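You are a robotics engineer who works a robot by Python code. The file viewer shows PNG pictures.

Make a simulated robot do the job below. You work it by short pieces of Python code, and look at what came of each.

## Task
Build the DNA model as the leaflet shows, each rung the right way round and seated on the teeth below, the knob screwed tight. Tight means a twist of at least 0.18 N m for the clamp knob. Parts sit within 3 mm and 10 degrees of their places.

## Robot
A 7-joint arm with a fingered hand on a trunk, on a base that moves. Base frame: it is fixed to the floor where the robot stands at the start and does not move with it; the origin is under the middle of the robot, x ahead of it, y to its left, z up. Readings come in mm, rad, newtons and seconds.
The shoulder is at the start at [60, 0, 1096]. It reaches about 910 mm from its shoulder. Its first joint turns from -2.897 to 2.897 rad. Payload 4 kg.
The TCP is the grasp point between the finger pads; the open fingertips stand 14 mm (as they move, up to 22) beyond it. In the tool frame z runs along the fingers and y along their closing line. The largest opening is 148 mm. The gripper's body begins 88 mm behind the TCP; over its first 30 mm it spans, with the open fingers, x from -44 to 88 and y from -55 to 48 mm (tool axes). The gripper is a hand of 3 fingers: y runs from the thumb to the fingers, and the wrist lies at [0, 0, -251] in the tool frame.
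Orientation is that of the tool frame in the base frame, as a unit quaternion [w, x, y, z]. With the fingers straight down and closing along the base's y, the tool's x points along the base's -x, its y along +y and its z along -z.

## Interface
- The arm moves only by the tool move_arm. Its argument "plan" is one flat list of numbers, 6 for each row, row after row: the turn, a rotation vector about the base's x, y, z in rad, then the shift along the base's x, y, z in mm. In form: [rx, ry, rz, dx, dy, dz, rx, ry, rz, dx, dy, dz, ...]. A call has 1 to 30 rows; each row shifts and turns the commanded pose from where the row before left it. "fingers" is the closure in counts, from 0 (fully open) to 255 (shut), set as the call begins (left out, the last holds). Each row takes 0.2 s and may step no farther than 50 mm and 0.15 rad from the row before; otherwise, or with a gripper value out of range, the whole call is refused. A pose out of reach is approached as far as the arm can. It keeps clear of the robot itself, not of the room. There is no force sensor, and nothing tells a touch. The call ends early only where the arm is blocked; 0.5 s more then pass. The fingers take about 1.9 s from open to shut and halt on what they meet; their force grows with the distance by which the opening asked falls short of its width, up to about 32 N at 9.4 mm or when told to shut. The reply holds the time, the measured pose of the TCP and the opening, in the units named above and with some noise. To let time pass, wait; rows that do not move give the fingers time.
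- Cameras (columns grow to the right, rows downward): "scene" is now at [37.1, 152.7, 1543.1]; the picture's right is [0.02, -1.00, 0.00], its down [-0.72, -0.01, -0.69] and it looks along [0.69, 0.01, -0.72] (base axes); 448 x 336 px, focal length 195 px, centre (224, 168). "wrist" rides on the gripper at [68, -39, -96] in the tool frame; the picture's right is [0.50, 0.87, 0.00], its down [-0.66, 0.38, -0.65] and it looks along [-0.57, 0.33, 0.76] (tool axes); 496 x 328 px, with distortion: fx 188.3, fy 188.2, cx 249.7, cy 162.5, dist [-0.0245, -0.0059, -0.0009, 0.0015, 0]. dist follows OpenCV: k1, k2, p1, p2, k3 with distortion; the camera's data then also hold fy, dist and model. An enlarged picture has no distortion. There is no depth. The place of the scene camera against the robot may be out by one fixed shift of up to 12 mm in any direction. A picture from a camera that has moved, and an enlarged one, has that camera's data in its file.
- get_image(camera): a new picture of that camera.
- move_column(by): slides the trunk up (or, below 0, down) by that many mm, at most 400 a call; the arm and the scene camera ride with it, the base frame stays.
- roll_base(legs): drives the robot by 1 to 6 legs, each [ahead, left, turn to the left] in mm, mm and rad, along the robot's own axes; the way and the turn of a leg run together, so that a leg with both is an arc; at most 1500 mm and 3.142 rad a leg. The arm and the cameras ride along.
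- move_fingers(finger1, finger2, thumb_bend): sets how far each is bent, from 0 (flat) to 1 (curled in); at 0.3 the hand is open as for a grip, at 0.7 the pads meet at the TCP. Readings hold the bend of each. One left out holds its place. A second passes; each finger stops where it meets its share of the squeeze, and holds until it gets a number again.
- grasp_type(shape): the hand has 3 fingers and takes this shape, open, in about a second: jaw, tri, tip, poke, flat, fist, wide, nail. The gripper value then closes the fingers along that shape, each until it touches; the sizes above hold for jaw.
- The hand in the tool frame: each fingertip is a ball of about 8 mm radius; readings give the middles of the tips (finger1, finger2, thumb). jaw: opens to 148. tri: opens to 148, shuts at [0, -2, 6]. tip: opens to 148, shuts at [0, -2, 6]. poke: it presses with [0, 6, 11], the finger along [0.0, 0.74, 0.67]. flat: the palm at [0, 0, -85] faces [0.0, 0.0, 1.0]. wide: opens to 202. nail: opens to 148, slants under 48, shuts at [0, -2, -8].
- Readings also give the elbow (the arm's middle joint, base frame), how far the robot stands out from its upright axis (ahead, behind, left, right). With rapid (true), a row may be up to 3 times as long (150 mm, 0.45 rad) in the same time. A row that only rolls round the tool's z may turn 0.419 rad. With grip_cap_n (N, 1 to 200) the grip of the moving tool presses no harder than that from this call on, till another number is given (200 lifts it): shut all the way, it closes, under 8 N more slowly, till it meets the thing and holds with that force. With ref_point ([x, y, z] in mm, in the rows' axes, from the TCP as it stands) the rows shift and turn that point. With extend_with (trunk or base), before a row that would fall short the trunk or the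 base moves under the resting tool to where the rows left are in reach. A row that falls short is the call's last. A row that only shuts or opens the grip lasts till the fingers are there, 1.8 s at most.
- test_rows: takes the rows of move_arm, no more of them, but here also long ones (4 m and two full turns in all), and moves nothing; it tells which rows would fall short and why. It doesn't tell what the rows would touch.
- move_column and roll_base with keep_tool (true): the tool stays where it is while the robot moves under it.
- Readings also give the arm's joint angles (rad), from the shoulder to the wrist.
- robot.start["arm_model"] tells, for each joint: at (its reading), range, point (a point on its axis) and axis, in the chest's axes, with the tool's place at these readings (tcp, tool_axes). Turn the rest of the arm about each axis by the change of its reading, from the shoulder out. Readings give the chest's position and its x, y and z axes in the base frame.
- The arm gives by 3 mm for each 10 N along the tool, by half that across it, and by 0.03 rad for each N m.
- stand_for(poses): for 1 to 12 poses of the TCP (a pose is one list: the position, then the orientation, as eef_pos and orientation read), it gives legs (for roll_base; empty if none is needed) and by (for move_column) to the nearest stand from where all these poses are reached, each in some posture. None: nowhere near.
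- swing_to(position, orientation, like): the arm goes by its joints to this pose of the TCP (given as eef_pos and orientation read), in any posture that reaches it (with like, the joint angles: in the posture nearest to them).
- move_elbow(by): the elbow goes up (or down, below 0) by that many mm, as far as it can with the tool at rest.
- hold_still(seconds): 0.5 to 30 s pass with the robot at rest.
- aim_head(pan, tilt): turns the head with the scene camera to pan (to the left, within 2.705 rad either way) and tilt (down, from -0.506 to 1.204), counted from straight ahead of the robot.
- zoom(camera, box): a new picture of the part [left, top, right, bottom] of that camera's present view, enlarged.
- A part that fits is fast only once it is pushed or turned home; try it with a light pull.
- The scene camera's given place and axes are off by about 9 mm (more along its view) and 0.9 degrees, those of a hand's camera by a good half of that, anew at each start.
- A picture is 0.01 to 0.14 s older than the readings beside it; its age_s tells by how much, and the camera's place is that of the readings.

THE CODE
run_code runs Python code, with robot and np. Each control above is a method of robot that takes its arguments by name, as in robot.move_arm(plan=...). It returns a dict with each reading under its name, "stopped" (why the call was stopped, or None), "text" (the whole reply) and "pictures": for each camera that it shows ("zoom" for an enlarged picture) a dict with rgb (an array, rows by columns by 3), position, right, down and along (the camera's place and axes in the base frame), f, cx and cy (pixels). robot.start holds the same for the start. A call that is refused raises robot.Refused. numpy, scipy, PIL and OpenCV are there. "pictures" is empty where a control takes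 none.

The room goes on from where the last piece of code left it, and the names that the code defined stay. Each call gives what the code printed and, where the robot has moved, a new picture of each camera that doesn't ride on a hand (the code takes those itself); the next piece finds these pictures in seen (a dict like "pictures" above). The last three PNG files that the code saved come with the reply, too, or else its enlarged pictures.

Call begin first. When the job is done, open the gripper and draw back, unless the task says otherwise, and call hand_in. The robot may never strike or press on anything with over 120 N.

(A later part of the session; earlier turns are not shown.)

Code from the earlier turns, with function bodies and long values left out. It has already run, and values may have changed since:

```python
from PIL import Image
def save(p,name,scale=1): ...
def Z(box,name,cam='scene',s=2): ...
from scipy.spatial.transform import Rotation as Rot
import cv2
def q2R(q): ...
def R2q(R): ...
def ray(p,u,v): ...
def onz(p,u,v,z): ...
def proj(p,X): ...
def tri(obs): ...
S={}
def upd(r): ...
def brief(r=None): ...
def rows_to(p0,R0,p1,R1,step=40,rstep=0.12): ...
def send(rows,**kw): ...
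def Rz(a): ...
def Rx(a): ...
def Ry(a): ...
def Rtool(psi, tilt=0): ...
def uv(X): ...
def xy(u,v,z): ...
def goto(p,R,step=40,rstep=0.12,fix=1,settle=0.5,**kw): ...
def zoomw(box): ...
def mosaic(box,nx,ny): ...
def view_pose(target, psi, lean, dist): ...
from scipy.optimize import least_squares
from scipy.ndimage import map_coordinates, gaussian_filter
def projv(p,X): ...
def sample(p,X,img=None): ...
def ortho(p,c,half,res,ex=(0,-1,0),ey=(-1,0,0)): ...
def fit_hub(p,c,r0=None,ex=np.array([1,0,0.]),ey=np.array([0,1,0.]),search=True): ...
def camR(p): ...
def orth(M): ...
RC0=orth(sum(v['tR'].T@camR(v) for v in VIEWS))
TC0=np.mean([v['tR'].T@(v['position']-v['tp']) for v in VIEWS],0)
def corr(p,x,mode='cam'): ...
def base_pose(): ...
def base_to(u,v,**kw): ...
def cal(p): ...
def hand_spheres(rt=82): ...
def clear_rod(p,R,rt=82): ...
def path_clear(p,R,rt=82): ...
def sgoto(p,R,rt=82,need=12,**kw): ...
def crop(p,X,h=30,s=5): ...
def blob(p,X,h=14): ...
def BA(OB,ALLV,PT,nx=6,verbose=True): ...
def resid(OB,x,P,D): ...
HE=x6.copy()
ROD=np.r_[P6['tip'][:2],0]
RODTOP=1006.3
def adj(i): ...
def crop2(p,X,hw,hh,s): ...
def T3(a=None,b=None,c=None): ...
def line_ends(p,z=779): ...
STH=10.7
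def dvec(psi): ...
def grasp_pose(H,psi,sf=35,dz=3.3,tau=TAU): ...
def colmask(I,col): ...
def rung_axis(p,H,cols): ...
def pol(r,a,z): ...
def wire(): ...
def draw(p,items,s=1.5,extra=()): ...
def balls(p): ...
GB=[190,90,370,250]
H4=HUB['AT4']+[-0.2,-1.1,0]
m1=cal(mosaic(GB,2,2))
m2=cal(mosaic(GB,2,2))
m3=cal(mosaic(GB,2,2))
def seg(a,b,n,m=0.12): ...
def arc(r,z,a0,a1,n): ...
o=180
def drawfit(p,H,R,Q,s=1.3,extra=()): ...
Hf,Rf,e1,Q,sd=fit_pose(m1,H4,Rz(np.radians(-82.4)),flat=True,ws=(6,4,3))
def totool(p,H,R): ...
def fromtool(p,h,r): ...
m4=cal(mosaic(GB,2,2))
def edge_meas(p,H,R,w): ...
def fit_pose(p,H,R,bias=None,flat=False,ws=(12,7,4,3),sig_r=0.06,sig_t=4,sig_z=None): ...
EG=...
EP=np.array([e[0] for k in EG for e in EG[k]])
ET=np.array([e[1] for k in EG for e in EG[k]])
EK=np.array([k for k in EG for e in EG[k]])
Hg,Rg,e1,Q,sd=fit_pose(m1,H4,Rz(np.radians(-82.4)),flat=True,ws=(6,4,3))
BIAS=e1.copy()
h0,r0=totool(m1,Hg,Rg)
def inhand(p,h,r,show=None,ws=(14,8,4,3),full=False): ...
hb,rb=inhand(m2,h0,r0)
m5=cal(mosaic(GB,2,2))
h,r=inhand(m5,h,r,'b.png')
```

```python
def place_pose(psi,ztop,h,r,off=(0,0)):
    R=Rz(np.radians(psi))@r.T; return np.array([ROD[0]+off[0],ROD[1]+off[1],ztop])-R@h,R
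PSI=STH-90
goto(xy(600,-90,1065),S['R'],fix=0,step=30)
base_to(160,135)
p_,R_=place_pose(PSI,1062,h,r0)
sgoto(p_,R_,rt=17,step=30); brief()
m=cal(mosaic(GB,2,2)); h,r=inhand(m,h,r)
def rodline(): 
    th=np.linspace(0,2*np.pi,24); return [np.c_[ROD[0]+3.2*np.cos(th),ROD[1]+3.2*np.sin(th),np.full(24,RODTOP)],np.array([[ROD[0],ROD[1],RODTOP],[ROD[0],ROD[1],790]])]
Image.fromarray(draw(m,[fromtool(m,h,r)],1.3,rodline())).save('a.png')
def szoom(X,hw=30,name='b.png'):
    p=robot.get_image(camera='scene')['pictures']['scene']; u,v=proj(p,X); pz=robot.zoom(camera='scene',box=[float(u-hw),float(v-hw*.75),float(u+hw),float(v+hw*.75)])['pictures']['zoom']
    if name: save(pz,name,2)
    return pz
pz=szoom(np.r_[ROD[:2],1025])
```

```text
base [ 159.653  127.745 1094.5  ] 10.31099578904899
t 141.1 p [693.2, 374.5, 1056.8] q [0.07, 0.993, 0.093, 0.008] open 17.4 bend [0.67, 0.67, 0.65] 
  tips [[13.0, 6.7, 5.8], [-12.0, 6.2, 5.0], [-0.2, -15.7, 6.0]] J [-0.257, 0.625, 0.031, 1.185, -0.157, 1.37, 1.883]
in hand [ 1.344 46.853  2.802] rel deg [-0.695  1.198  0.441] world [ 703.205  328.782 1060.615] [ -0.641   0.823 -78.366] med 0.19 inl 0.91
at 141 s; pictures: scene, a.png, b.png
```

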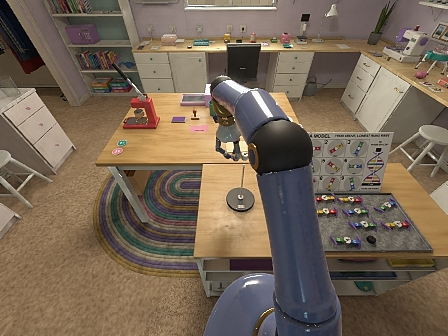

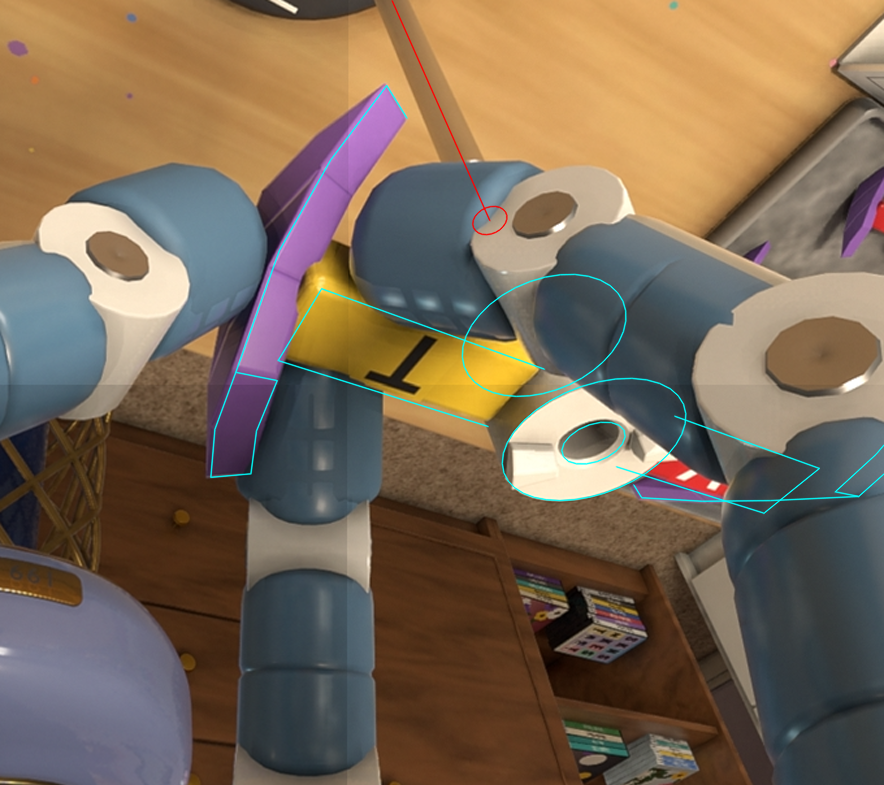

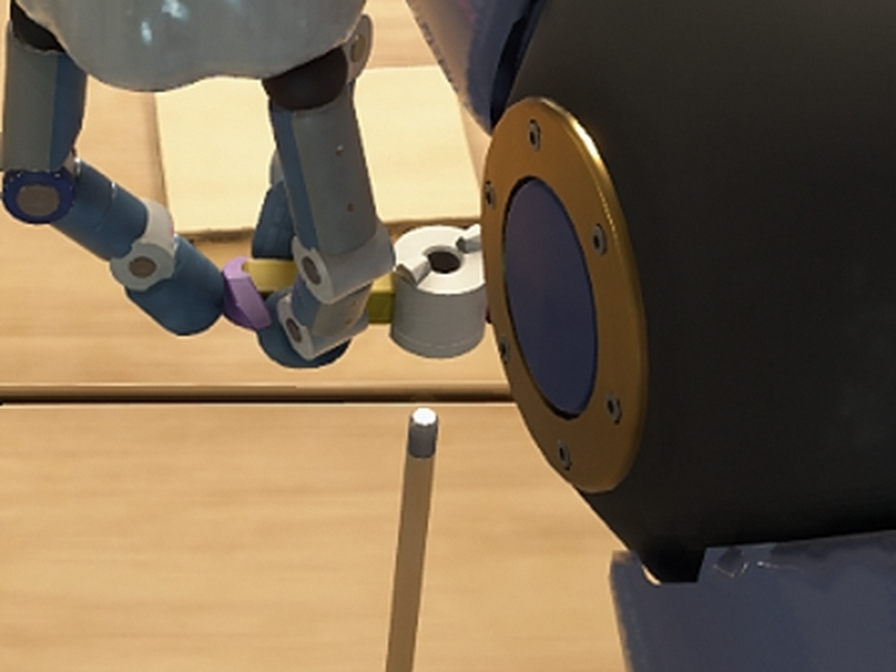

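```python
Hg,Rg,e1,Q,sd=fit_pose(m1,H4,Rz(np.radians(-82.4)),flat=True,ws=(6,4,3),sig_z=0.003); print(Hg-H4,Rot.from_matrix(Rg).as_euler('xyz',degrees=True))
CT=TC0+RC0@HE[:3]
def truehub(h,k=1.6):
    d=h-CT; return h+k*d/np.linalg.norm(d)
print(totool(m1,Hg,Rg)[0],truehub(h0))
def rod_offset(p,zs,w=7):
    d=np.r_[ROD[:2]-p['position'][:2],0]; d/=np.linalg.norm(d); e=np.array([-d[1],d[0],0]); s=np.arange(-w-4,w+4,0.05)
    X=np.r_[ROD[:2],0]+s[None,:,None]*e+np.array(zs)[:,None,None]*np.array([0,0,1.])
    I=sample(p,X); G=np.linalg.norm(np.gradient(gaussian_filter(I,(1,3,0)),axis=1),axis=2); G=np.median(G/(G.max(1,keepdims=True)+1e-6),0)
    best=max(((np.interp(c-rr,s,G)+np.interp(c+rr,s,G),c,rr) for c in np.arange(-w+2,w-2,0.05) for rr in np.arange(3.7,4.31,0.1)))
    return best[1],e,best[2],best[0]
print(rod_offset(m,np.arange(900,975,2)))
ht=truehub(h)
p_,R_=place_pose(PSI,RODTOP+22+6,ht,r)
sgoto(p_,R_,rt=17,step=12,need=4,fix=2); brief()
m=cal(mosaic([190,40,370,250],2,2)); h,r=inhand(m,h,r); ht=truehub(h); print('hub-rod',fromtool(m,ht,r)[0]-np.r_[ROD[:2],RODTOP])
print(rod_offset(m,np.arange(870,950,2)))
Image.fromarray(draw(m,[fromtool(m,h,r)],1.3,rodline())).save('a.png')
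pz=szoom(np.r_[ROD[:2],1005],20)
```

```text
[0.321 0.138 0.   ] [ -0.002   0.001 -82.72 ]
[ 0.322 44.583  3.811] [ 0.355 45.1    3.72 ]
(np.float64(-0.20000000000001705), array([ 0.929, -0.369,  0.   ]), np.float64(3.9000000000000004), np.float64(1.3754583938649882))
t 145.7 p [695.5, 376.2, 1031.4] q [0.076, 0.993, 0.087, 0.016] open 17.1 bend [0.67, 0.67, 0.65] 
  tips [[13.0, 6.7, 5.8], [-12.4, 6.9, 4.0], [0.1, -15.2, 5.1]] J [-0.274, 0.641, 0.019, 1.243, -0.169, 1.29, 1.916]
in hand [ 1.33  46.338  2.4  ] rel deg [-0.331  2.415 -0.957] world [ 704.813  330.977 1036.179] [  0.638   1.281 -80.36 ] med 0.24 inl 0.81
hub-rod [ 1.697  0.83  28.967]
(np.float64(0.8499999999999792), array([ 0.928, -0.374,  0.   ]), np.float64(3.9000000000000004), np.float64(1.6712667344050405))
at 146 s; pictures: scene, a.png, b.png
```

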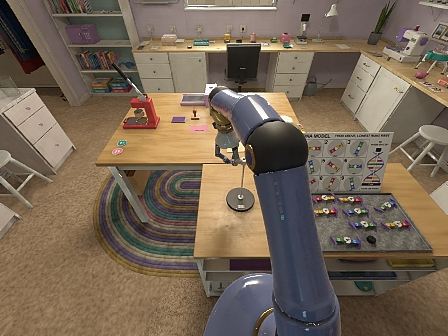

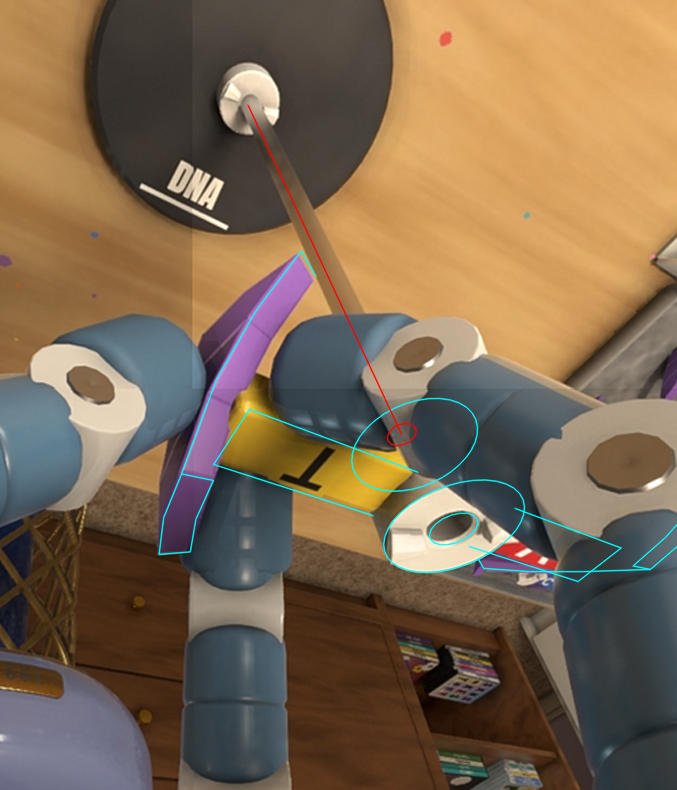

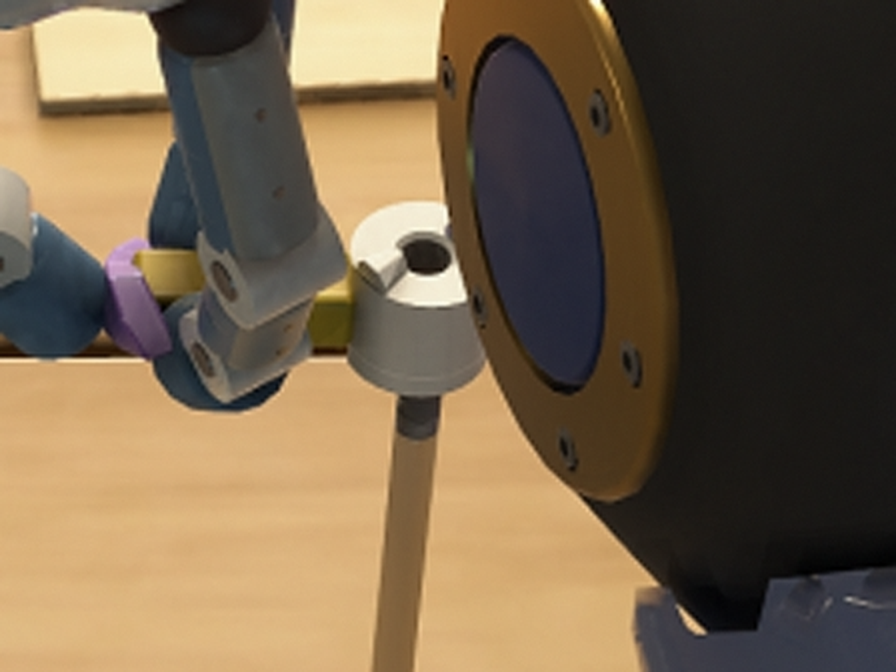

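```python
def nudge(d,rv=(0,0,0),ref=None,n=1,settle=0.5):
    kw={} if ref is None else dict(ref_point=[float(x) for x in ref])
    r_=send([list(np.array(rv)/n)+list(np.array(d)/n)]*n,**kw)
    if not r_.get('stopped'): upd(robot.hold_still(seconds=settle))
    return r_
def measure(zs,show=None,box=[190,40,370,250]):
    global h,r
    m=cal(mosaic(box,2,2)); h,r=inhand(m,h,r); H,R=fromtool(m,truehub(h),r); B=H-22*R[:,2]
    c,e,rr,q=rod_offset(m,zs); d=np.array([e[1],-e[0],0]); off=B-np.r_[ROD[:2],B[2]]
    print('bottom z %.1f'%B[2],'off',off[:2],'rod lateral %.2f (q %.2f)'%(c,q),'-> lateral %.2f along %.2f'%(off@e-c,off@d))
    if show: Image.fromarray(draw(m,[fromtool(m,h,r)],1.3,rodline())).save(show)
    return off-(c*e if q>0.8 else 0),B,R,m
H,R=fromtool(m,truehub(h),r); rv=Rot.from_matrix(Rz(np.radians(PSI))@R.T).as_rotvec(); print(np.degrees(rv))
nudge([-1.0,-1.7,0],rv*0.8,ref=H-22*R[:,2]-S['p']); brief()
off,B,R,m=measure(np.arange(870,950,2),'a.png')
pz=szoom(np.r_[ROD[:2],1005],20)
```

```text
[-1.374  0.402  1.067]
t 146.9 p [693.8, 375.4, 1031.0] q [0.086, 0.992, 0.092, 0.012] open 17.1 bend [0.67, 0.67, 0.65] 
  tips [[13.0, 6.7, 5.8], [-12.4, 6.9, 4.0], [0.1, -15.2, 5.1]] J [-0.281, 0.644, 0.016, 1.241, -0.182, 1.302, 1.915]
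in hand [ 1.576 46.09   2.096] rel deg [-0.33   2.666 -1.255] world [ 703.749  330.709 1036.913] [  0.054   0.425 -80.137] med 0.3 inl 0.73
bottom z 1014.0 off [0.631 0.703] rod lateral 0.55 (q 1.60) -> lateral -0.21 along -0.88
at 147 s; pictures: scene, a.png, b.png
```

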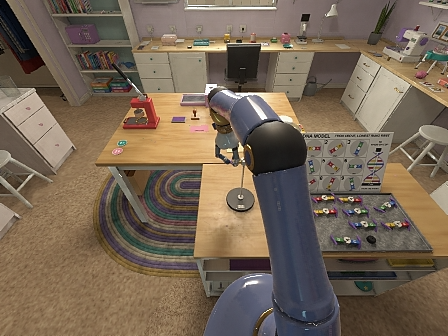

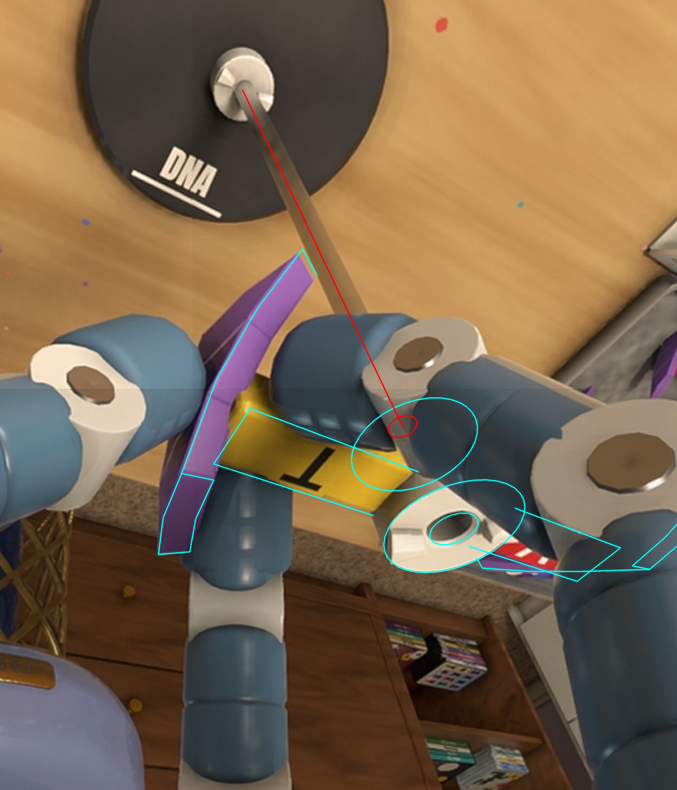

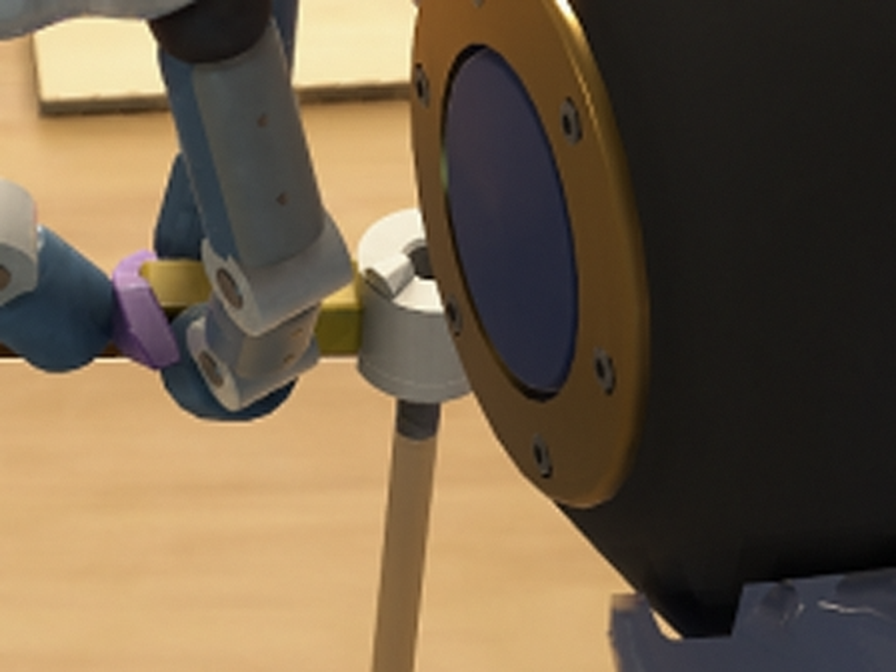

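```python
nudge([0,-0.2,-13],n=9); brief()
off,B,R,m=measure(np.arange(860,940,2))
if abs(Rot.from_matrix(R).as_euler('xyz',degrees=True)[1])<2.5:
    nudge([0,0,-24],n=12); brief()
    off,B,R,m=measure(np.arange(840,920,2),'a.png')
pz=szoom(np.r_[ROD[:2],995],20)
```

```text
t 149.5 p [693.8, 374.7, 1018.0] q [0.086, 0.992, 0.092, 0.012] open 17.1 bend [0.67, 0.67, 0.65] 
  tips [[13.0, 6.7, 5.8], [-12.4, 6.9, 4.0], [0.1, -15.2, 5.1]] J [-0.284, 0.653, 0.014, 1.265, -0.183, 1.269, 1.922]
in hand [ 2.028 45.576  1.502] rel deg [-0.528  3.282 -2.048] world [ 704.077  330.691 1024.413] [ -0.113   1.046 -80.926] med 0.41 inl 0.69
bottom z 1001.5 off [0.861 0.909] rod lateral 1.85 (q 1.72) -> lateral -1.37 along -1.16
t 153.1 p [692.5, 373.1, 993.9] q [0.086, 0.992, 0.092, 0.012] open 16.8 bend [0.66, 0.67, 0.65] 
  tips [[12.4, 8.0, 6.2], [-11.8, 8.3, 6.3], [-0.1, -15.5, 5.4]] J [-0.284, 0.672, 0.009, 1.309, -0.183, 1.208, 1.929]
in hand [ 3.272 45.682  0.772] rel deg [ 0.425  2.963 -0.528] world [ 703.989  329.34  1001.06 ] [  0.781   0.717 -79.409] med 0.77 inl 0.58
bottom z 978.2 off [ 1.134 -0.511] rod lateral 0.75 (q 1.71) -> lateral 0.49 along 0.08
at 153 s; pictures: scene, a.png, b.png
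```

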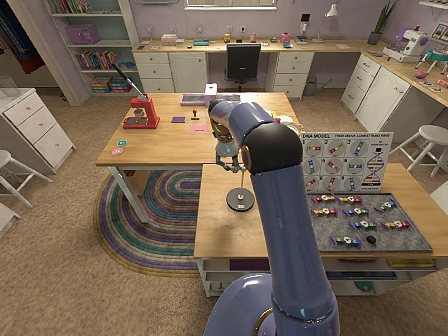

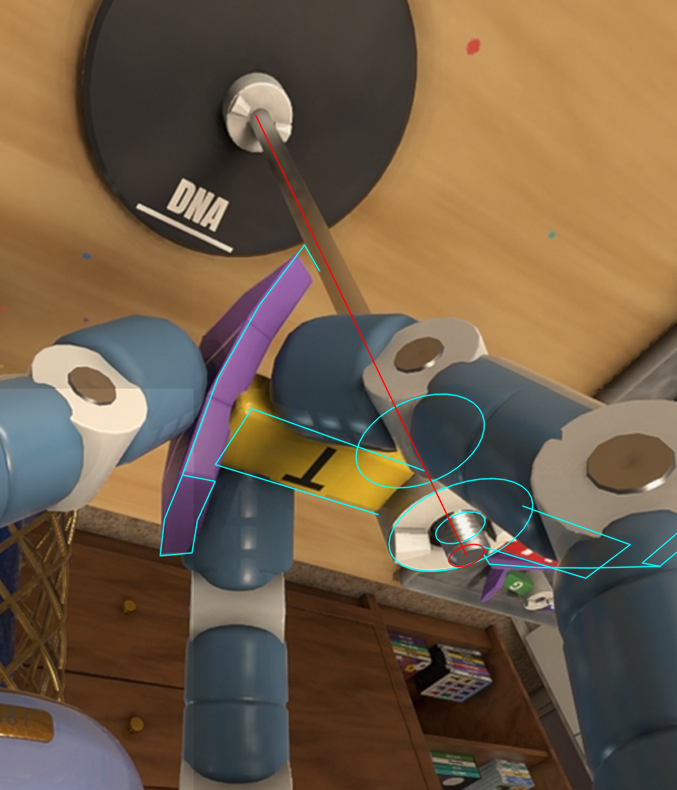

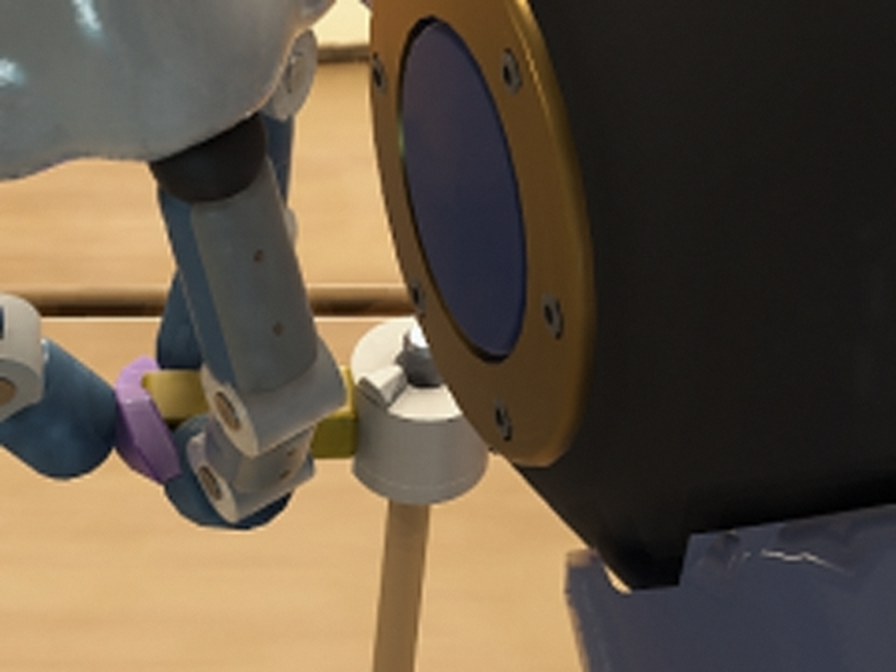

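```python
EG={'rim':arc(13.1,0,-125,-5,20)+arc(13.1,0,140,190,8),'bore':arc(4.55,-0.3,0,345,16),
 'topend':seg(pol(54.8,28.3+o,0),pol(49.3,28.3+o,0),6,0.2),
 'topin':seg(pol(49.3,6.9+o,0),pol(49.3,18+o,0),5)+seg(pol(49.3,18+o,0),pol(49.3,28.3+o,0),5),
 'lowend':seg(pol(54.8,-28.2+o,-21.2),pol(49.3,-28.2+o,-21.2),7,0.2),
 'lowin':seg(pol(49.3,-28.2+o,-21.2),pol(49.3,-18+o,-15.3),8),
 'lowout':seg(pol(54.8,-28.2+o,-21.6),pol(54.8,-18+o,-21.6),8),
 'topout':seg(pol(54.8,20+o,-0.5),pol(54.8,28.3+o,0),4),
 'arm':seg([-33,-6.3,-4.5],[-16,-6.3,-4.5],8)}
EP=np.array([e[0] for k in EG for e in EG[k]]); ET=np.array([e[1] for k in EG for e in EG[k]]); EK=np.array([k for k in EG for e in EG[k]])
PUR=np.isin(EK,['topend','topin','lowend','lowin','lowout','topout'])
def edge_meas(p,H,R,w):
    X=H+EP@R.T; q=projv(p,X); t=projv(p,X+0.5*ET@R.T)-q; t/=np.linalg.norm(t,axis=1)[:,None]; n=np.c_[-t[:,1],t[:,0]]
    s=np.arange(-w,w+0.01,0.125); I=p['rgb'].astype(np.float32)/128
    if 'pur' not in p:
        J=p['rgb'].astype(np.float32); p['pur']=np.clip((np.minimum(J[...,0],J[...,2])-J[...,1])/(J.mean(2)+20),0,0.22)*4
    def prof(ch):
        o=0
        for a in (-2,-1,0,1,2):
            Q=q[:,None]+n[:,None]*s[None,:,None]+a*t[:,None]; o=o+map_coordinates(ch,[Q[...,1]-0.5,Q[...,0]-0.5],order=1,mode='nearest')/5
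        return np.gradient(gaussian_filter(o,(0,6)),axis=1)
    G=np.sqrt(sum(prof(I[...,c])**2 for c in range(3))); G[PUR]=np.abs(prof(p['pur']))[PUR]
    G=2*G*np.exp(-0.5*(s/(w*1.2))**2); j=G.argmax(1)
    return q+n*s[j][:,None],n,G.max(1)
Hg,Rg,e1,Q,sd=fit_pose(m1,H4,Rz(np.radians(-82.4)),flat=True,ws=(6,4,3),sig_z=0.003); print(Hg-H4,Rot.from_matrix(Rg).as_euler('xyz',degrees=True))
Q,n,g=edge_meas(m1,Hg,Rg,7); e1=((Q-projv(m1,Hg+EP@Rg.T))*n).sum(1)/(m1['f']/700)
for k in EG: print(k,e1[EK==k].round(1))
Image.fromarray(drawfit(m1,Hg,Rg,Q)).save('a.png')
BIAS=e1.copy(); h0,r0=totool(m1,Hg,Rg); print(h0)
HN=np.array([0.0,46.7,4.0])
def inhand(p,h=None,r=None,show=None,threaded=False,full=False):
    b=BIAS.copy()
    if threaded: b[EK=='bore']=np.nan; b[(EK=='rim')&(EP[:,0]>-3)&(EP[:,1]<0)]=np.nan
    best=None
    for hh,rr in ([(h,r)] if h is not None else [])+[(HN,r0)]:
        H,R=fromtool(p,hh,rr); H,R,e,Q,sd=fit_pose(p,H,R,bias=b,ws=(16,11,8,8),sig_t=2,sig_r=0.04); e=e-b; ok=np.isfinite(e); sc=np.mean(np.abs(e[ok])<1.0)
        if best is None or sc>best[0]: best=(sc,H,R,e,Q)
    sc,H,R,e,Q=best; h,r=totool(p,H,R)
    print('in hand',h.round(2),'rel',Rot.from_matrix(r0.T@r).as_euler('xyz',degrees=True).round(1),'world',H.round(1),Rot.from_matrix(R).as_euler('xyz',degrees=True).round(1),'med %.2f inl %.2f'%(np.nanmedian(np.abs(e)),sc))
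    if full:
        for k in EG: print(k,e[EK==k].round(1))
    if show: Image.fromarray(drawfit(p,H,R,Q)).save(show)
    return h,r
for mm in (m1,m2,m3,m4,m5): inhand(mm)
h,r=inhand(m,threaded=True,show='b.png',full=True)
```

```text
[ 0.494 -0.248  0.   ] [ -0.002   0.001 -82.497]
rim [ 0.2 -2.2  3.2  2.5  2.5  2.3  2.2  2.2  2.1  2.   1.8  1.8  1.7  1.6  1.6  1.4  1.2  1.1  1.   0.9 -1.1 -1.1 -1.4 -1.  -0.9 -0.6 -0.2  0.1]
bore [-2.6 -3.  -3.1 -2.2  0.   0.1  0.2  0.7  1.7  2.1  1.5  0.4 -0.6 -1.2 -1.8 -2.3]
topend [0.1 0.2 0.4 0.5 0.6 0.9]
topin [ 0.  -1.1 -3.  -3.8 -4.4 -2.6 -1.5 -0.4  0.2  1. ]
lowend [-0.2 -0.2 -0.2 -0.1 -0.1 -0.1  0.1]
lowin [2.3 2.1 1.8 1.7 1.6 1.5 1.2 1.1]
lowout [4.5 3.9 3.7 3.7 3.6 3.6 3.6 3.6]
topout [5.9 6.  6.  6. ]
arm [-0.4 -4.9  0.  -0.2 -0.5 -0.5 -0.4 -0.4]
[ 0.447 44.984  3.865]
in hand [ 0.46 44.96  3.84] rel [ 0.  0. -0.] world [635.7 -69.6 785.4] [  0.    0.  -82.5] med 0.02 inl 0.99
in hand [-0.2  46.41  3.58] rel [ 0.6  0.5 -0.1] world [635.1 -71.  785.8] [  0.6   0.5 -82.6] med 0.14 inl 0.91
in hand [ 0.62 46.74  4.16] rel [0.4 1.1 0.7] world [634.7 -69.5 857.6] [  0.4   1.1 -81.7] med 0.22 inl 0.91
in hand [ 0.76 46.73  3.56] rel [-0.6  0.6  0.5] world [634.9 -69.4 858.2] [ -0.6   0.6 -81.8] med 0.13 inl 0.91
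in hand [-0.38 46.73  3.73] rel [ 1.2  0.8 -0.1] world [633.7 -69.6 858.1] [  1.2   0.8 -82.5] med 0.14 inl 0.92
in hand [ 1.63 47.67  4.17] rel [3.1 2.6 2.2] world [702.9 326.5 998. ] [  3.4   0.3 -76.7] med 0.78 inl 0.59
rim [-4.6 -0.  -3.3  3.8  nan  nan  nan  nan  nan  nan  nan  nan  nan  nan  nan  nan  nan  nan  nan  nan -1.3  0.3  0.5  0.3  0.1 -0.  -0.4 -0.5]
bore [nan nan nan nan nan nan nan nan nan nan nan nan nan nan nan nan]
topend [ 1.6  1.4  1.6  1.3 -0.1 -6.1]
topin [-0.1  0.3  1.3  1.6  1.7  0.1  0.3  2.5  4.3  5.4]
lowend [-0.6 -0.5 -0.3 -0.3 -0.2 -0.   0.1]
lowin [0.3 0.4 0.6 0.7 0.7 0.8 1.  1. ]
lowout [-0.9 -0.8 -0.9 -1.  -1.1 -1.2 -1.4 -1.7]
topout [-0.5 -0.4 -0.1 -0.2]
arm [-3.9  1.1 -3.7  0.2 -1.7 -1.3 -0.8 -0.8]
at 153 s; pictures: a.png, b.png
```

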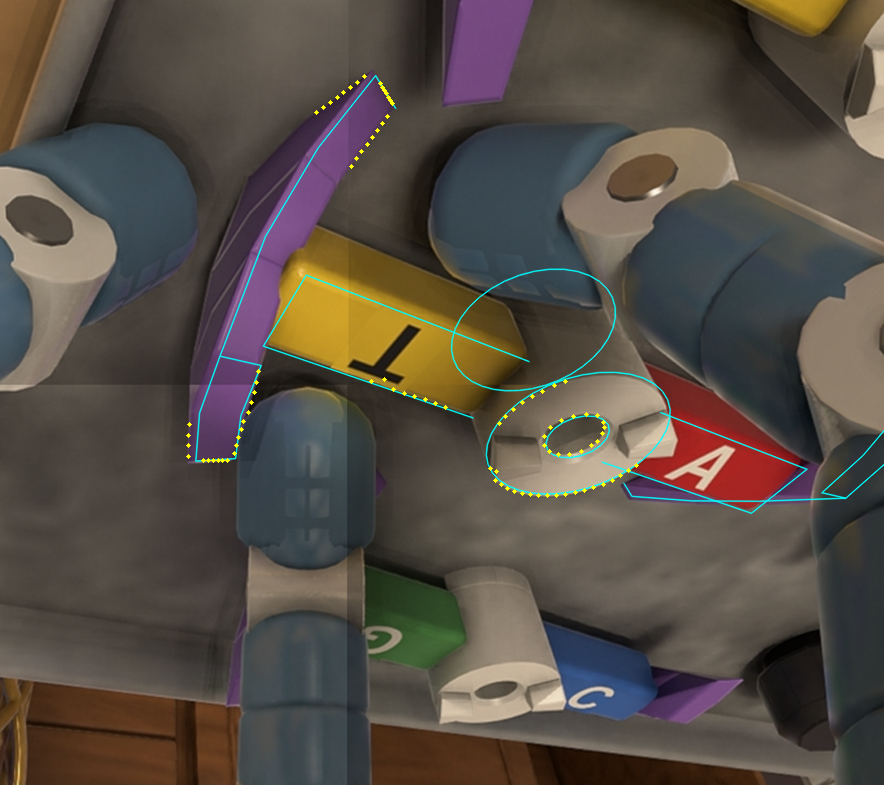

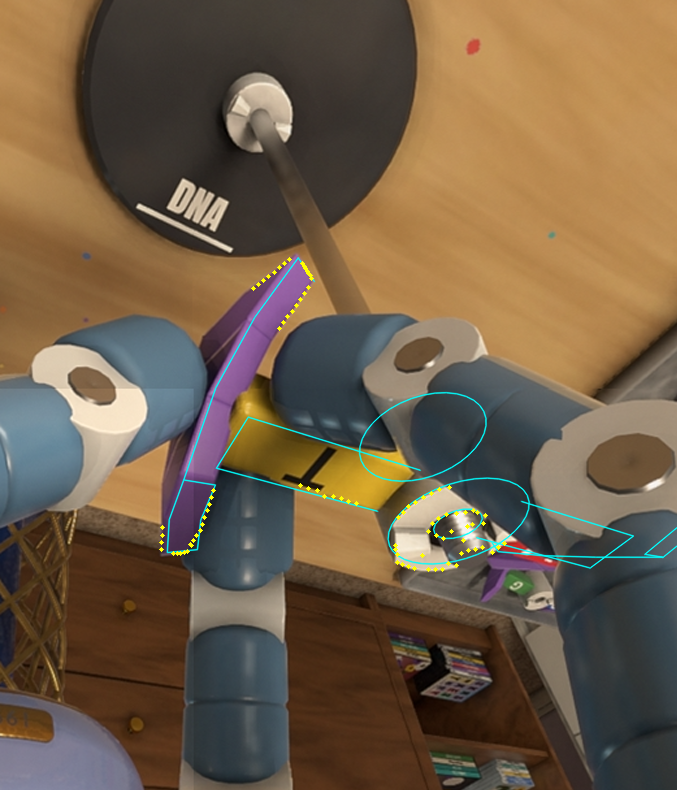

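```python
def measure(zs=None,show=None,threaded=False,box=GB):
    global h,r
    m=cal(mosaic(box,2,2)); h,r=inhand(m,h,r,threaded=threaded); H,R=fromtool(m,h,r); B=H-22*R[:,2]; off=B-np.r_[ROD[:2],B[2]]
    s='   bottom z %.1f off %s'%(B[2],off[:2].round(2))
    if zs is not None:
        c,e,rr,q=rod_offset(m,zs); d=np.array([e[1],-e[0],0]); s+=' rod lateral %.2f (q %.2f) -> lateral %.2f along %.2f'%(c,q,off@e-c,off@d)
        if q>0.9: off=off-c*e
    print(s)
    if show: Image.fromarray(draw(m,[fromtool(m,h,r)],1.3,rodline())).save(show)
    return off,B,R,m
for i in range(2):
    nudge([0,0,-35],n=10); print(S['p'],S['r']['fingertips'])
    off,B,R,m=measure(threaded=True,show='a.png')
pz=szoom(np.r_[ROD[:2],960],40)
```

```text
[691.7 375.3 959.6] [[12.4, 7.1, 6.1], [-11.8, 8.3, 6.3], [-0.1, -15.5, 5.4]]
in hand [ 1.9  47.96  3.87] rel [1.6 0.4 2.7] world [702.4 328.6 964.1] [  1.9  -1.9 -76.2] med 0.62 inl 0.68
   bottom z 942.1 off [ 0.61 -0.9 ]
[692.8 374.7 924.6] [[12.4, 7.1, 6.1], [-13.6, 6.7, 6.3], [0.3, -16.0, 5.3]]
in hand [ 1.16 47.78  3.56] rel [2.4 0.3 1.9] world [702.7 328.1 929.4] [  2.7  -1.9 -76.9] med 0.36 inl 0.70
   bottom z 907.4 off [ 1.23 -1.36]
at 159 s; pictures: scene, a.png, b.png
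```

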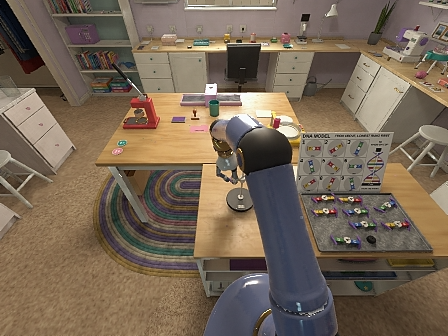

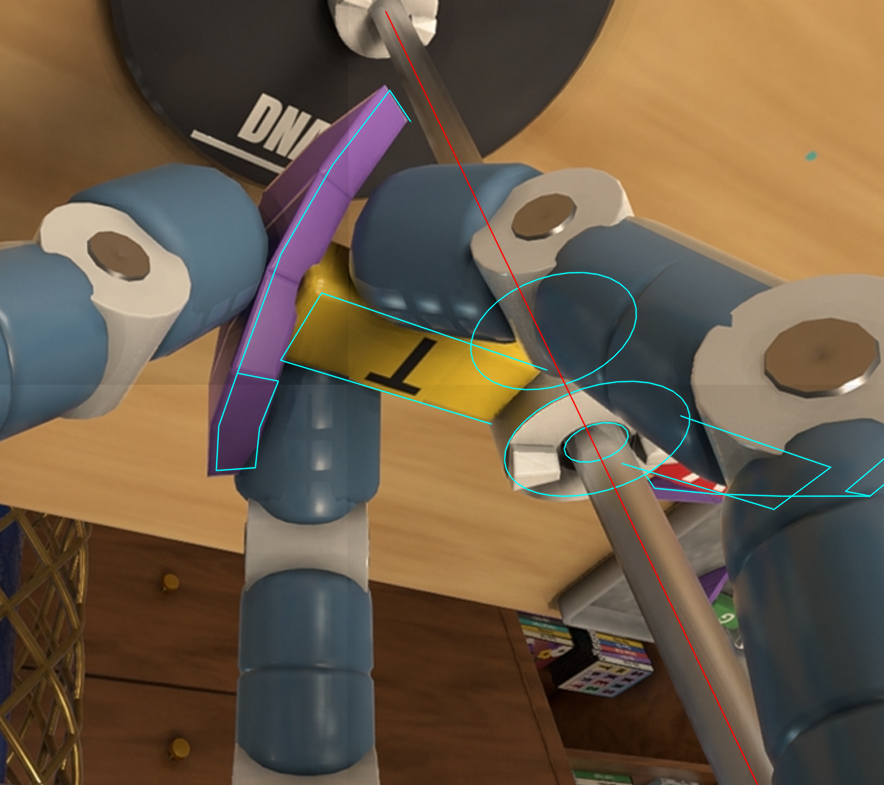

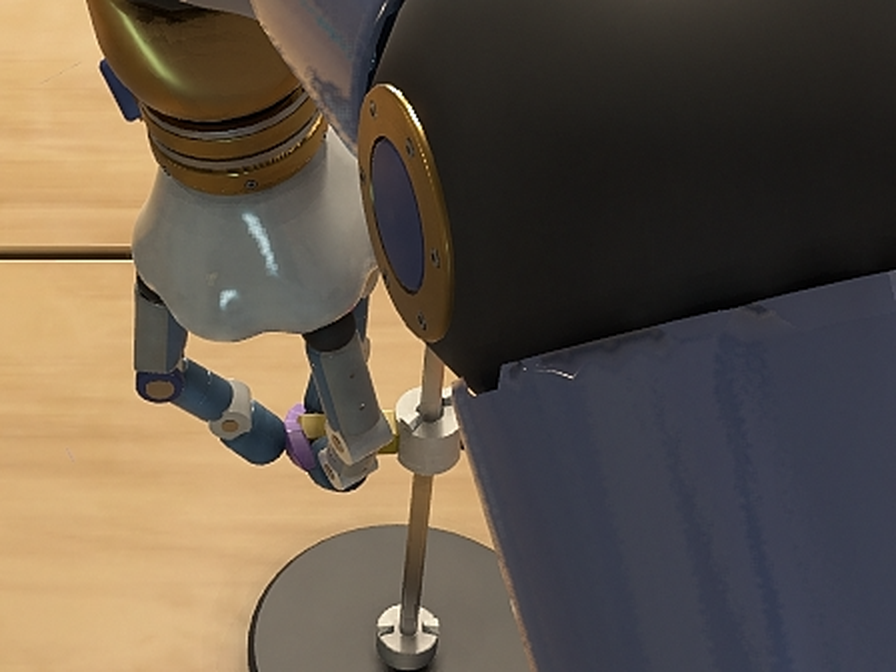

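```python
for dz in (-25,-42,-42):
    r_=nudge([0,0,dz],n=10); print(S['p'],S['r']['fingertips'])
    off,B,R,m=measure(threaded=True,show='a.png')
    e=Rot.from_matrix(R).as_euler('xyz',degrees=True)
    if r_.get('stopped') or abs(e[1])>4 or np.linalg.norm(off)>3: break
pz=szoom(np.r_[ROD[:2],820],30)
```

```text
[692.1 374.8 899.2] [[11.8, 7.7, 6.5], [-13.6, 6.7, 6.3], [-0.8, -14.5, 5.9]]
in hand [ 0.81 48.03  3.8 ] rel [3.6 0.8 1.9] world [701.7 327.8 903.8] [  3.8  -1.5 -76.9] med 0.48 inl 0.68
   bottom z 881.8 off [ 0.64 -1.35]
[692.9 373.6 856.5] [[11.8, 7.7, 6.5], [-12.8, 7.9, 5.9], [-0.8, -14.5, 5.9]]
in hand [ 1.05 48.04  3.86] rel [2.6 0.9 2. ] world [702.8 326.6 861. ] [  2.8  -1.3 -76.9] med 0.59 inl 0.70
   bottom z 839.0 off [ 1.29 -2.54]
[693.1 375.5 815.5] [[11.8, 7.7, 6.5], [-12.8, 7.9, 5.9], [-0.8, -14.5, 5.9]]
in hand [ 1.01 48.39  4.64] rel [2.4 2.3 1.4] world [703.  328.  819.3] [  2.7   0.  -77.4] med 0.62 inl 0.70
   bottom z 797.3 off [ 1.37 -0.64]
at 168 s; pictures: scene, a.png, b.png
```

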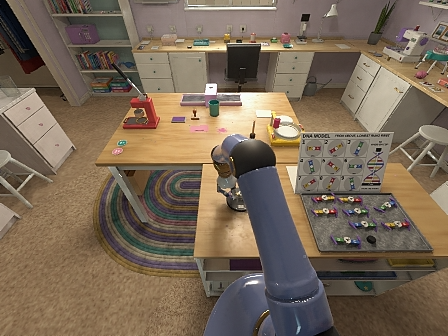

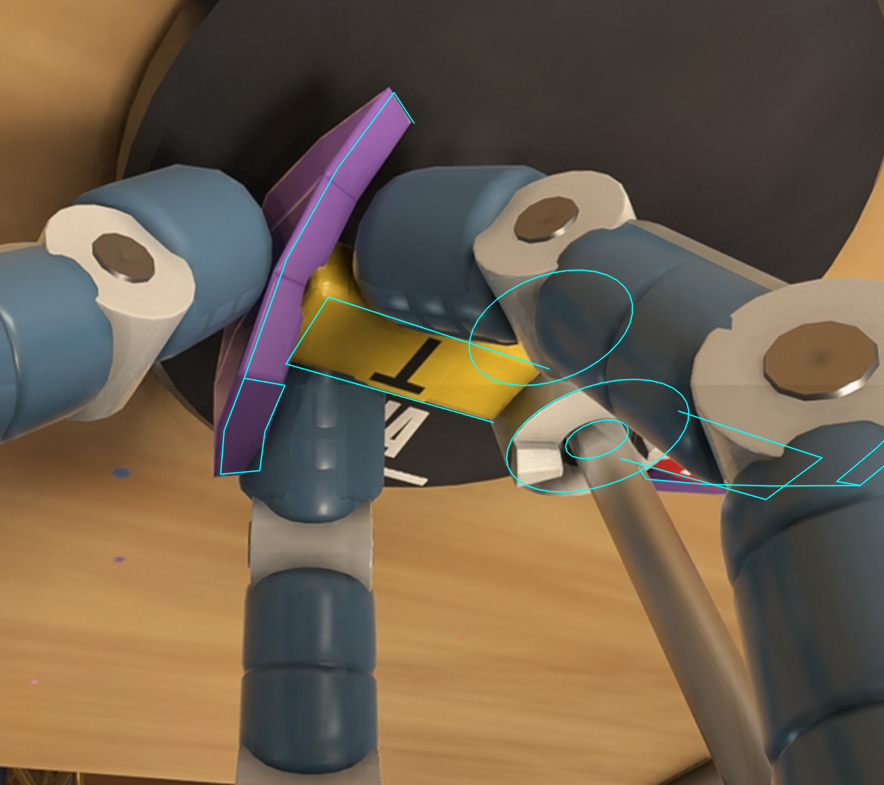

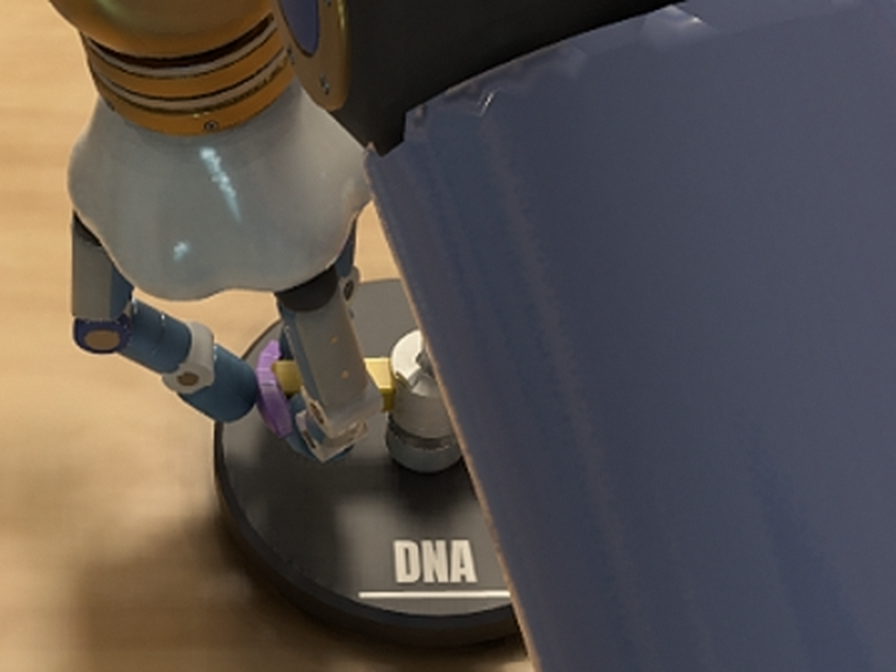

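```python
ref=np.r_[ROD[:2],S['p'][2]]-S['p']
nudge([0,0,-2],[0,0,np.radians(-1.2)],ref=ref,n=2)
nudge([0,0,-4.5],n=5); brief()
off,B,R,m=measure(threaded=True)
upd(robot.move_arm(plan=[0]*12,fingers=195)); upd(robot.hold_still(seconds=0.8)); brief()
nudge(2*dvec(PSI),n=2)
m=cal(mosaic(GB,2,2)); Hs=np.r_[ROD[:2],812]
Image.fromarray(draw(m,[(Hs,Rz(np.radians(PSI)))],1.3,balls(m))).save('a.png')
pz=szoom(np.r_[ROD[:2],820],30)
```

```text
t 171.3 p [693.3, 374.8, 808.0] q [0.083, 0.993, 0.084, 0.012] open 16.3 bend [0.66, 0.66, 0.65] 
  tips [[13.8, 8.2, 6.4], [-12.1, 7.4, 6.5], [-0.8, -14.5, 5.9]] J [-0.302, 0.96, -0.017, 1.396, -0.204, 0.84, 2.014]
in hand [ 0.6  48.2   4.46] rel [1.7 2.  0.7] world [702.  327.3 811.6] [  2.2   0.1 -79.1] med 0.63 inl 0.75
   bottom z 789.7 off [ 0.17 -1.4 ]
t 173.4 p [693.4, 374.9, 807.8] q [0.085, 0.993, 0.084, 0.011] open 33.6 bend [0.61, 0.61, 0.61] 
  tips [[21.6, 12.9, 5.8], [-21.5, 12.2, 5.7], [-0.1, -25.1, 6.4]] J [-0.302, 0.962, -0.017, 1.395, -0.204, 0.84, 2.014]
at 175 s; pictures: scene, a.png, b.png
```

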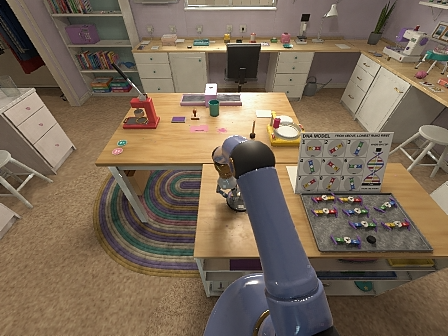

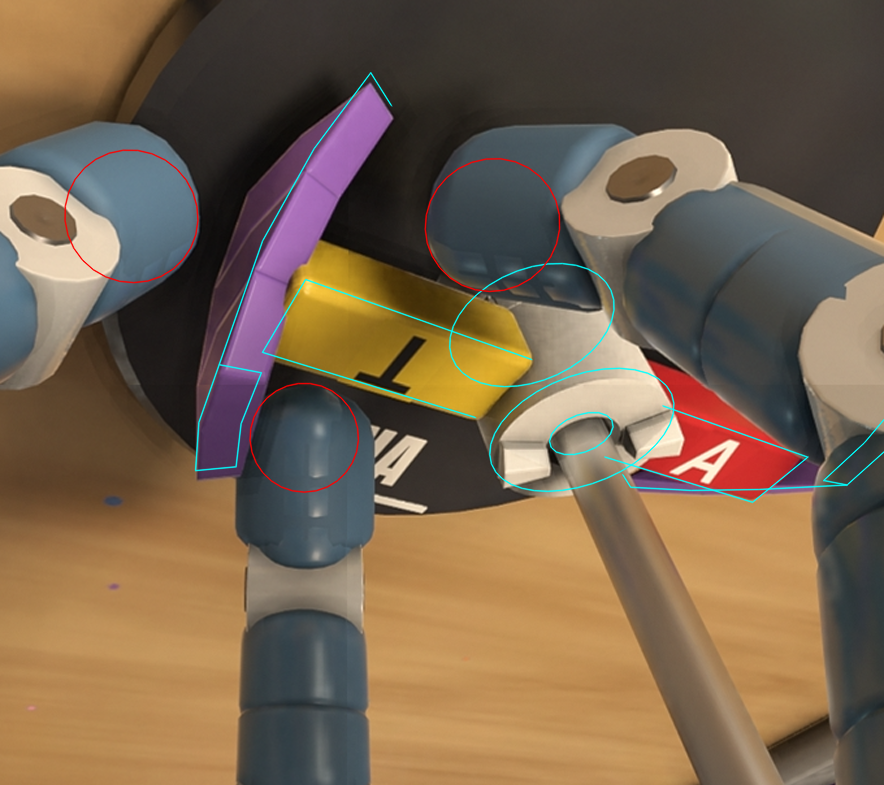

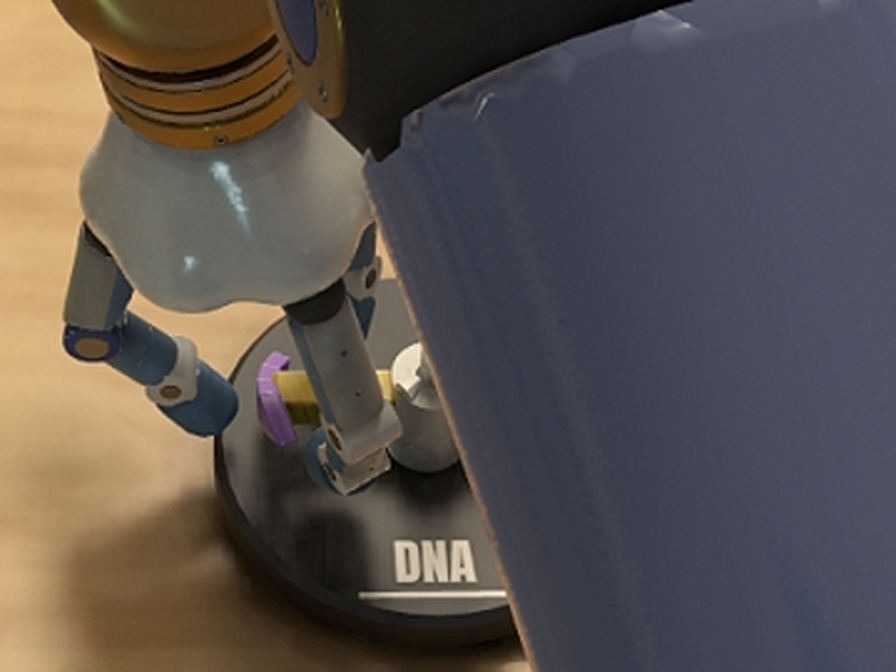

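```python
nudge([0,0,12],n=4); nudge([0,0,28],n=4)
nudge(-45*dvec(PSI)+[0,0,20],n=4); brief()
sgoto(xy(650,270,900),Rtool(0,8),rt=25,fix=0)
upd(robot.move_arm(plan=[0]*6,fingers=60))
def look_pose(target,az,pitch,dist):
    # camera looks along azimuth az (deg), pitch (deg) below the level; target lies 20 deg above the picture's centre
    R=Rtool(az+60)@Rot.from_rotvec(np.radians(pitch-20-49.2)*np.array([0.5,0.866,0])).as_matrix()
    d=np.cos(np.radians(pitch))*dvec(az)+[0,0,-np.sin(np.radians(pitch))]
    c=np.array(target)-dist*d; return c-R@CT,R
p_,R_=look_pose(np.r_[ROD[:2],800],STH,50,250); print(uv(p_),clear_rod(p_,R_,65),path_clear(p_,R_,65))
sgoto(p_,R_,rt=65,fix=0); brief()
def wzoom(X,hw=60,hh=40):
    p=dict(position=None); c=S['p']+S['R']@CT; Rc=S['R']@RC0; d=Rc.T@(np.array(X)-c); u=249.7+188.3*d[0]/d[2]; v=162.5+188.3*d[1]/d[2]
    return cal(zoomw([max(0,u-hw),max(0,v-hh),min(496,u+hw),min(328,v+hh)]))
m=wzoom(np.r_[ROD[:2],800]); Image.fromarray(draw(m,[(Hs,Rz(np.radians(PSI)))],2)).save('a.png'); save(m,'b.png',2)
```

```text
t 180.2 p [686.4, 418.7, 868.1] q [0.085, 0.993, 0.084, 0.012] open 33.6 bend [0.61, 0.61, 0.61] 
  tips [[21.6, 12.9, 5.8], [-21.5, 12.2, 5.7], [-0.1, -25.1, 6.4]] J [-0.36, 0.89, 0.009, 1.319, -0.201, 0.997, 2.061]
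[688.883 196.962 930.497] -10.192899411917237 -10.983248039905892
Traceback (most recent call last):
  File "code38", line 11, in <module>
    sgoto(p_,R_,rt=65,fix=0); brief()
    ~~~~~^^^^^^^^^^^^^^^^^^^
  File "code16", line 21, in sgoto
    assert c>need,('clearance',c)
           ^^^^^^
AssertionError: ('clearance', np.float64(-10.983248039905892))
at 185 s; pictures: scene
```

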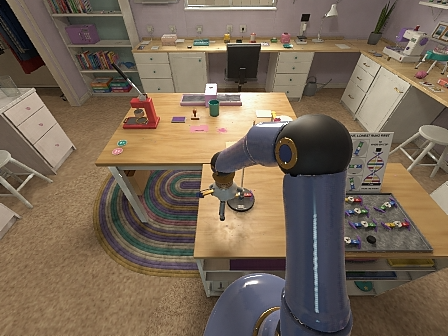

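```python
def look_pose(target,az,pitch,dist,up=5):
    R=Rtool(az+60)@Rot.from_rotvec(np.radians(pitch-up-49.2)*np.array([0.5,0.866,0])).as_matrix()
    d=np.cos(np.radians(pitch))*dvec(az)+[0,0,-np.sin(np.radians(pitch))]
    c=np.array(target)-dist*d; return c-R@CT,R
def wzoom(X,hw=60,hh=40):
    c=S['p']+S['R']@CT; Rc=S['R']@RC0; d=Rc.T@(np.array(X)-c); u=249.7+188.3*d[0]/d[2]; v=162.5+188.3*d[1]/d[2]
    return cal(zoomw([max(0,u-hw),max(0,v-hh),min(496,u+hw),min(328,v+hh)]))
def lowest(p,R,rt):
    H=hand_spheres(rt); return ((p+H[:,:3]@R.T)[:,2]-H[:,3]).min()
p_,R_=look_pose(np.r_[ROD[:2],800],STH+20,32,250); print(uv(p_),clear_rod(p_,R_,65),path_clear(p_,R_,65),lowest(p_,R_,65))
sgoto(xy(620,230,900),Rtool(20,0),rt=65,fix=0)
sgoto(p_,R_,rt=65,fix=0); brief()
m=wzoom(np.r_[ROD[:2],800]); Image.fromarray(draw(m,[(Hs,Rz(np.radians(PSI)))],2)).save('a.png'); save(m,'b.png',2)
```

```text
[646.784 159.021 876.718] 35.2681742493362 30.198023257410412 850.3833577991591
t 189.8 p [609.1, 273.1, 877.2] q [0.169, -0.003, 0.981, 0.099] open 113.4 bend [0.4, 0.4, 0.4] 
  tips [[55.4, 32.0, 5.8], [-55.9, 31.4, 6.3], [-0.1, -64.8, 5.6]] J [0.482, 0.476, 0.538, 2.295, -1.005, 0.108, -0.452]
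at 190 s; pictures: scene, a.png, b.png
```

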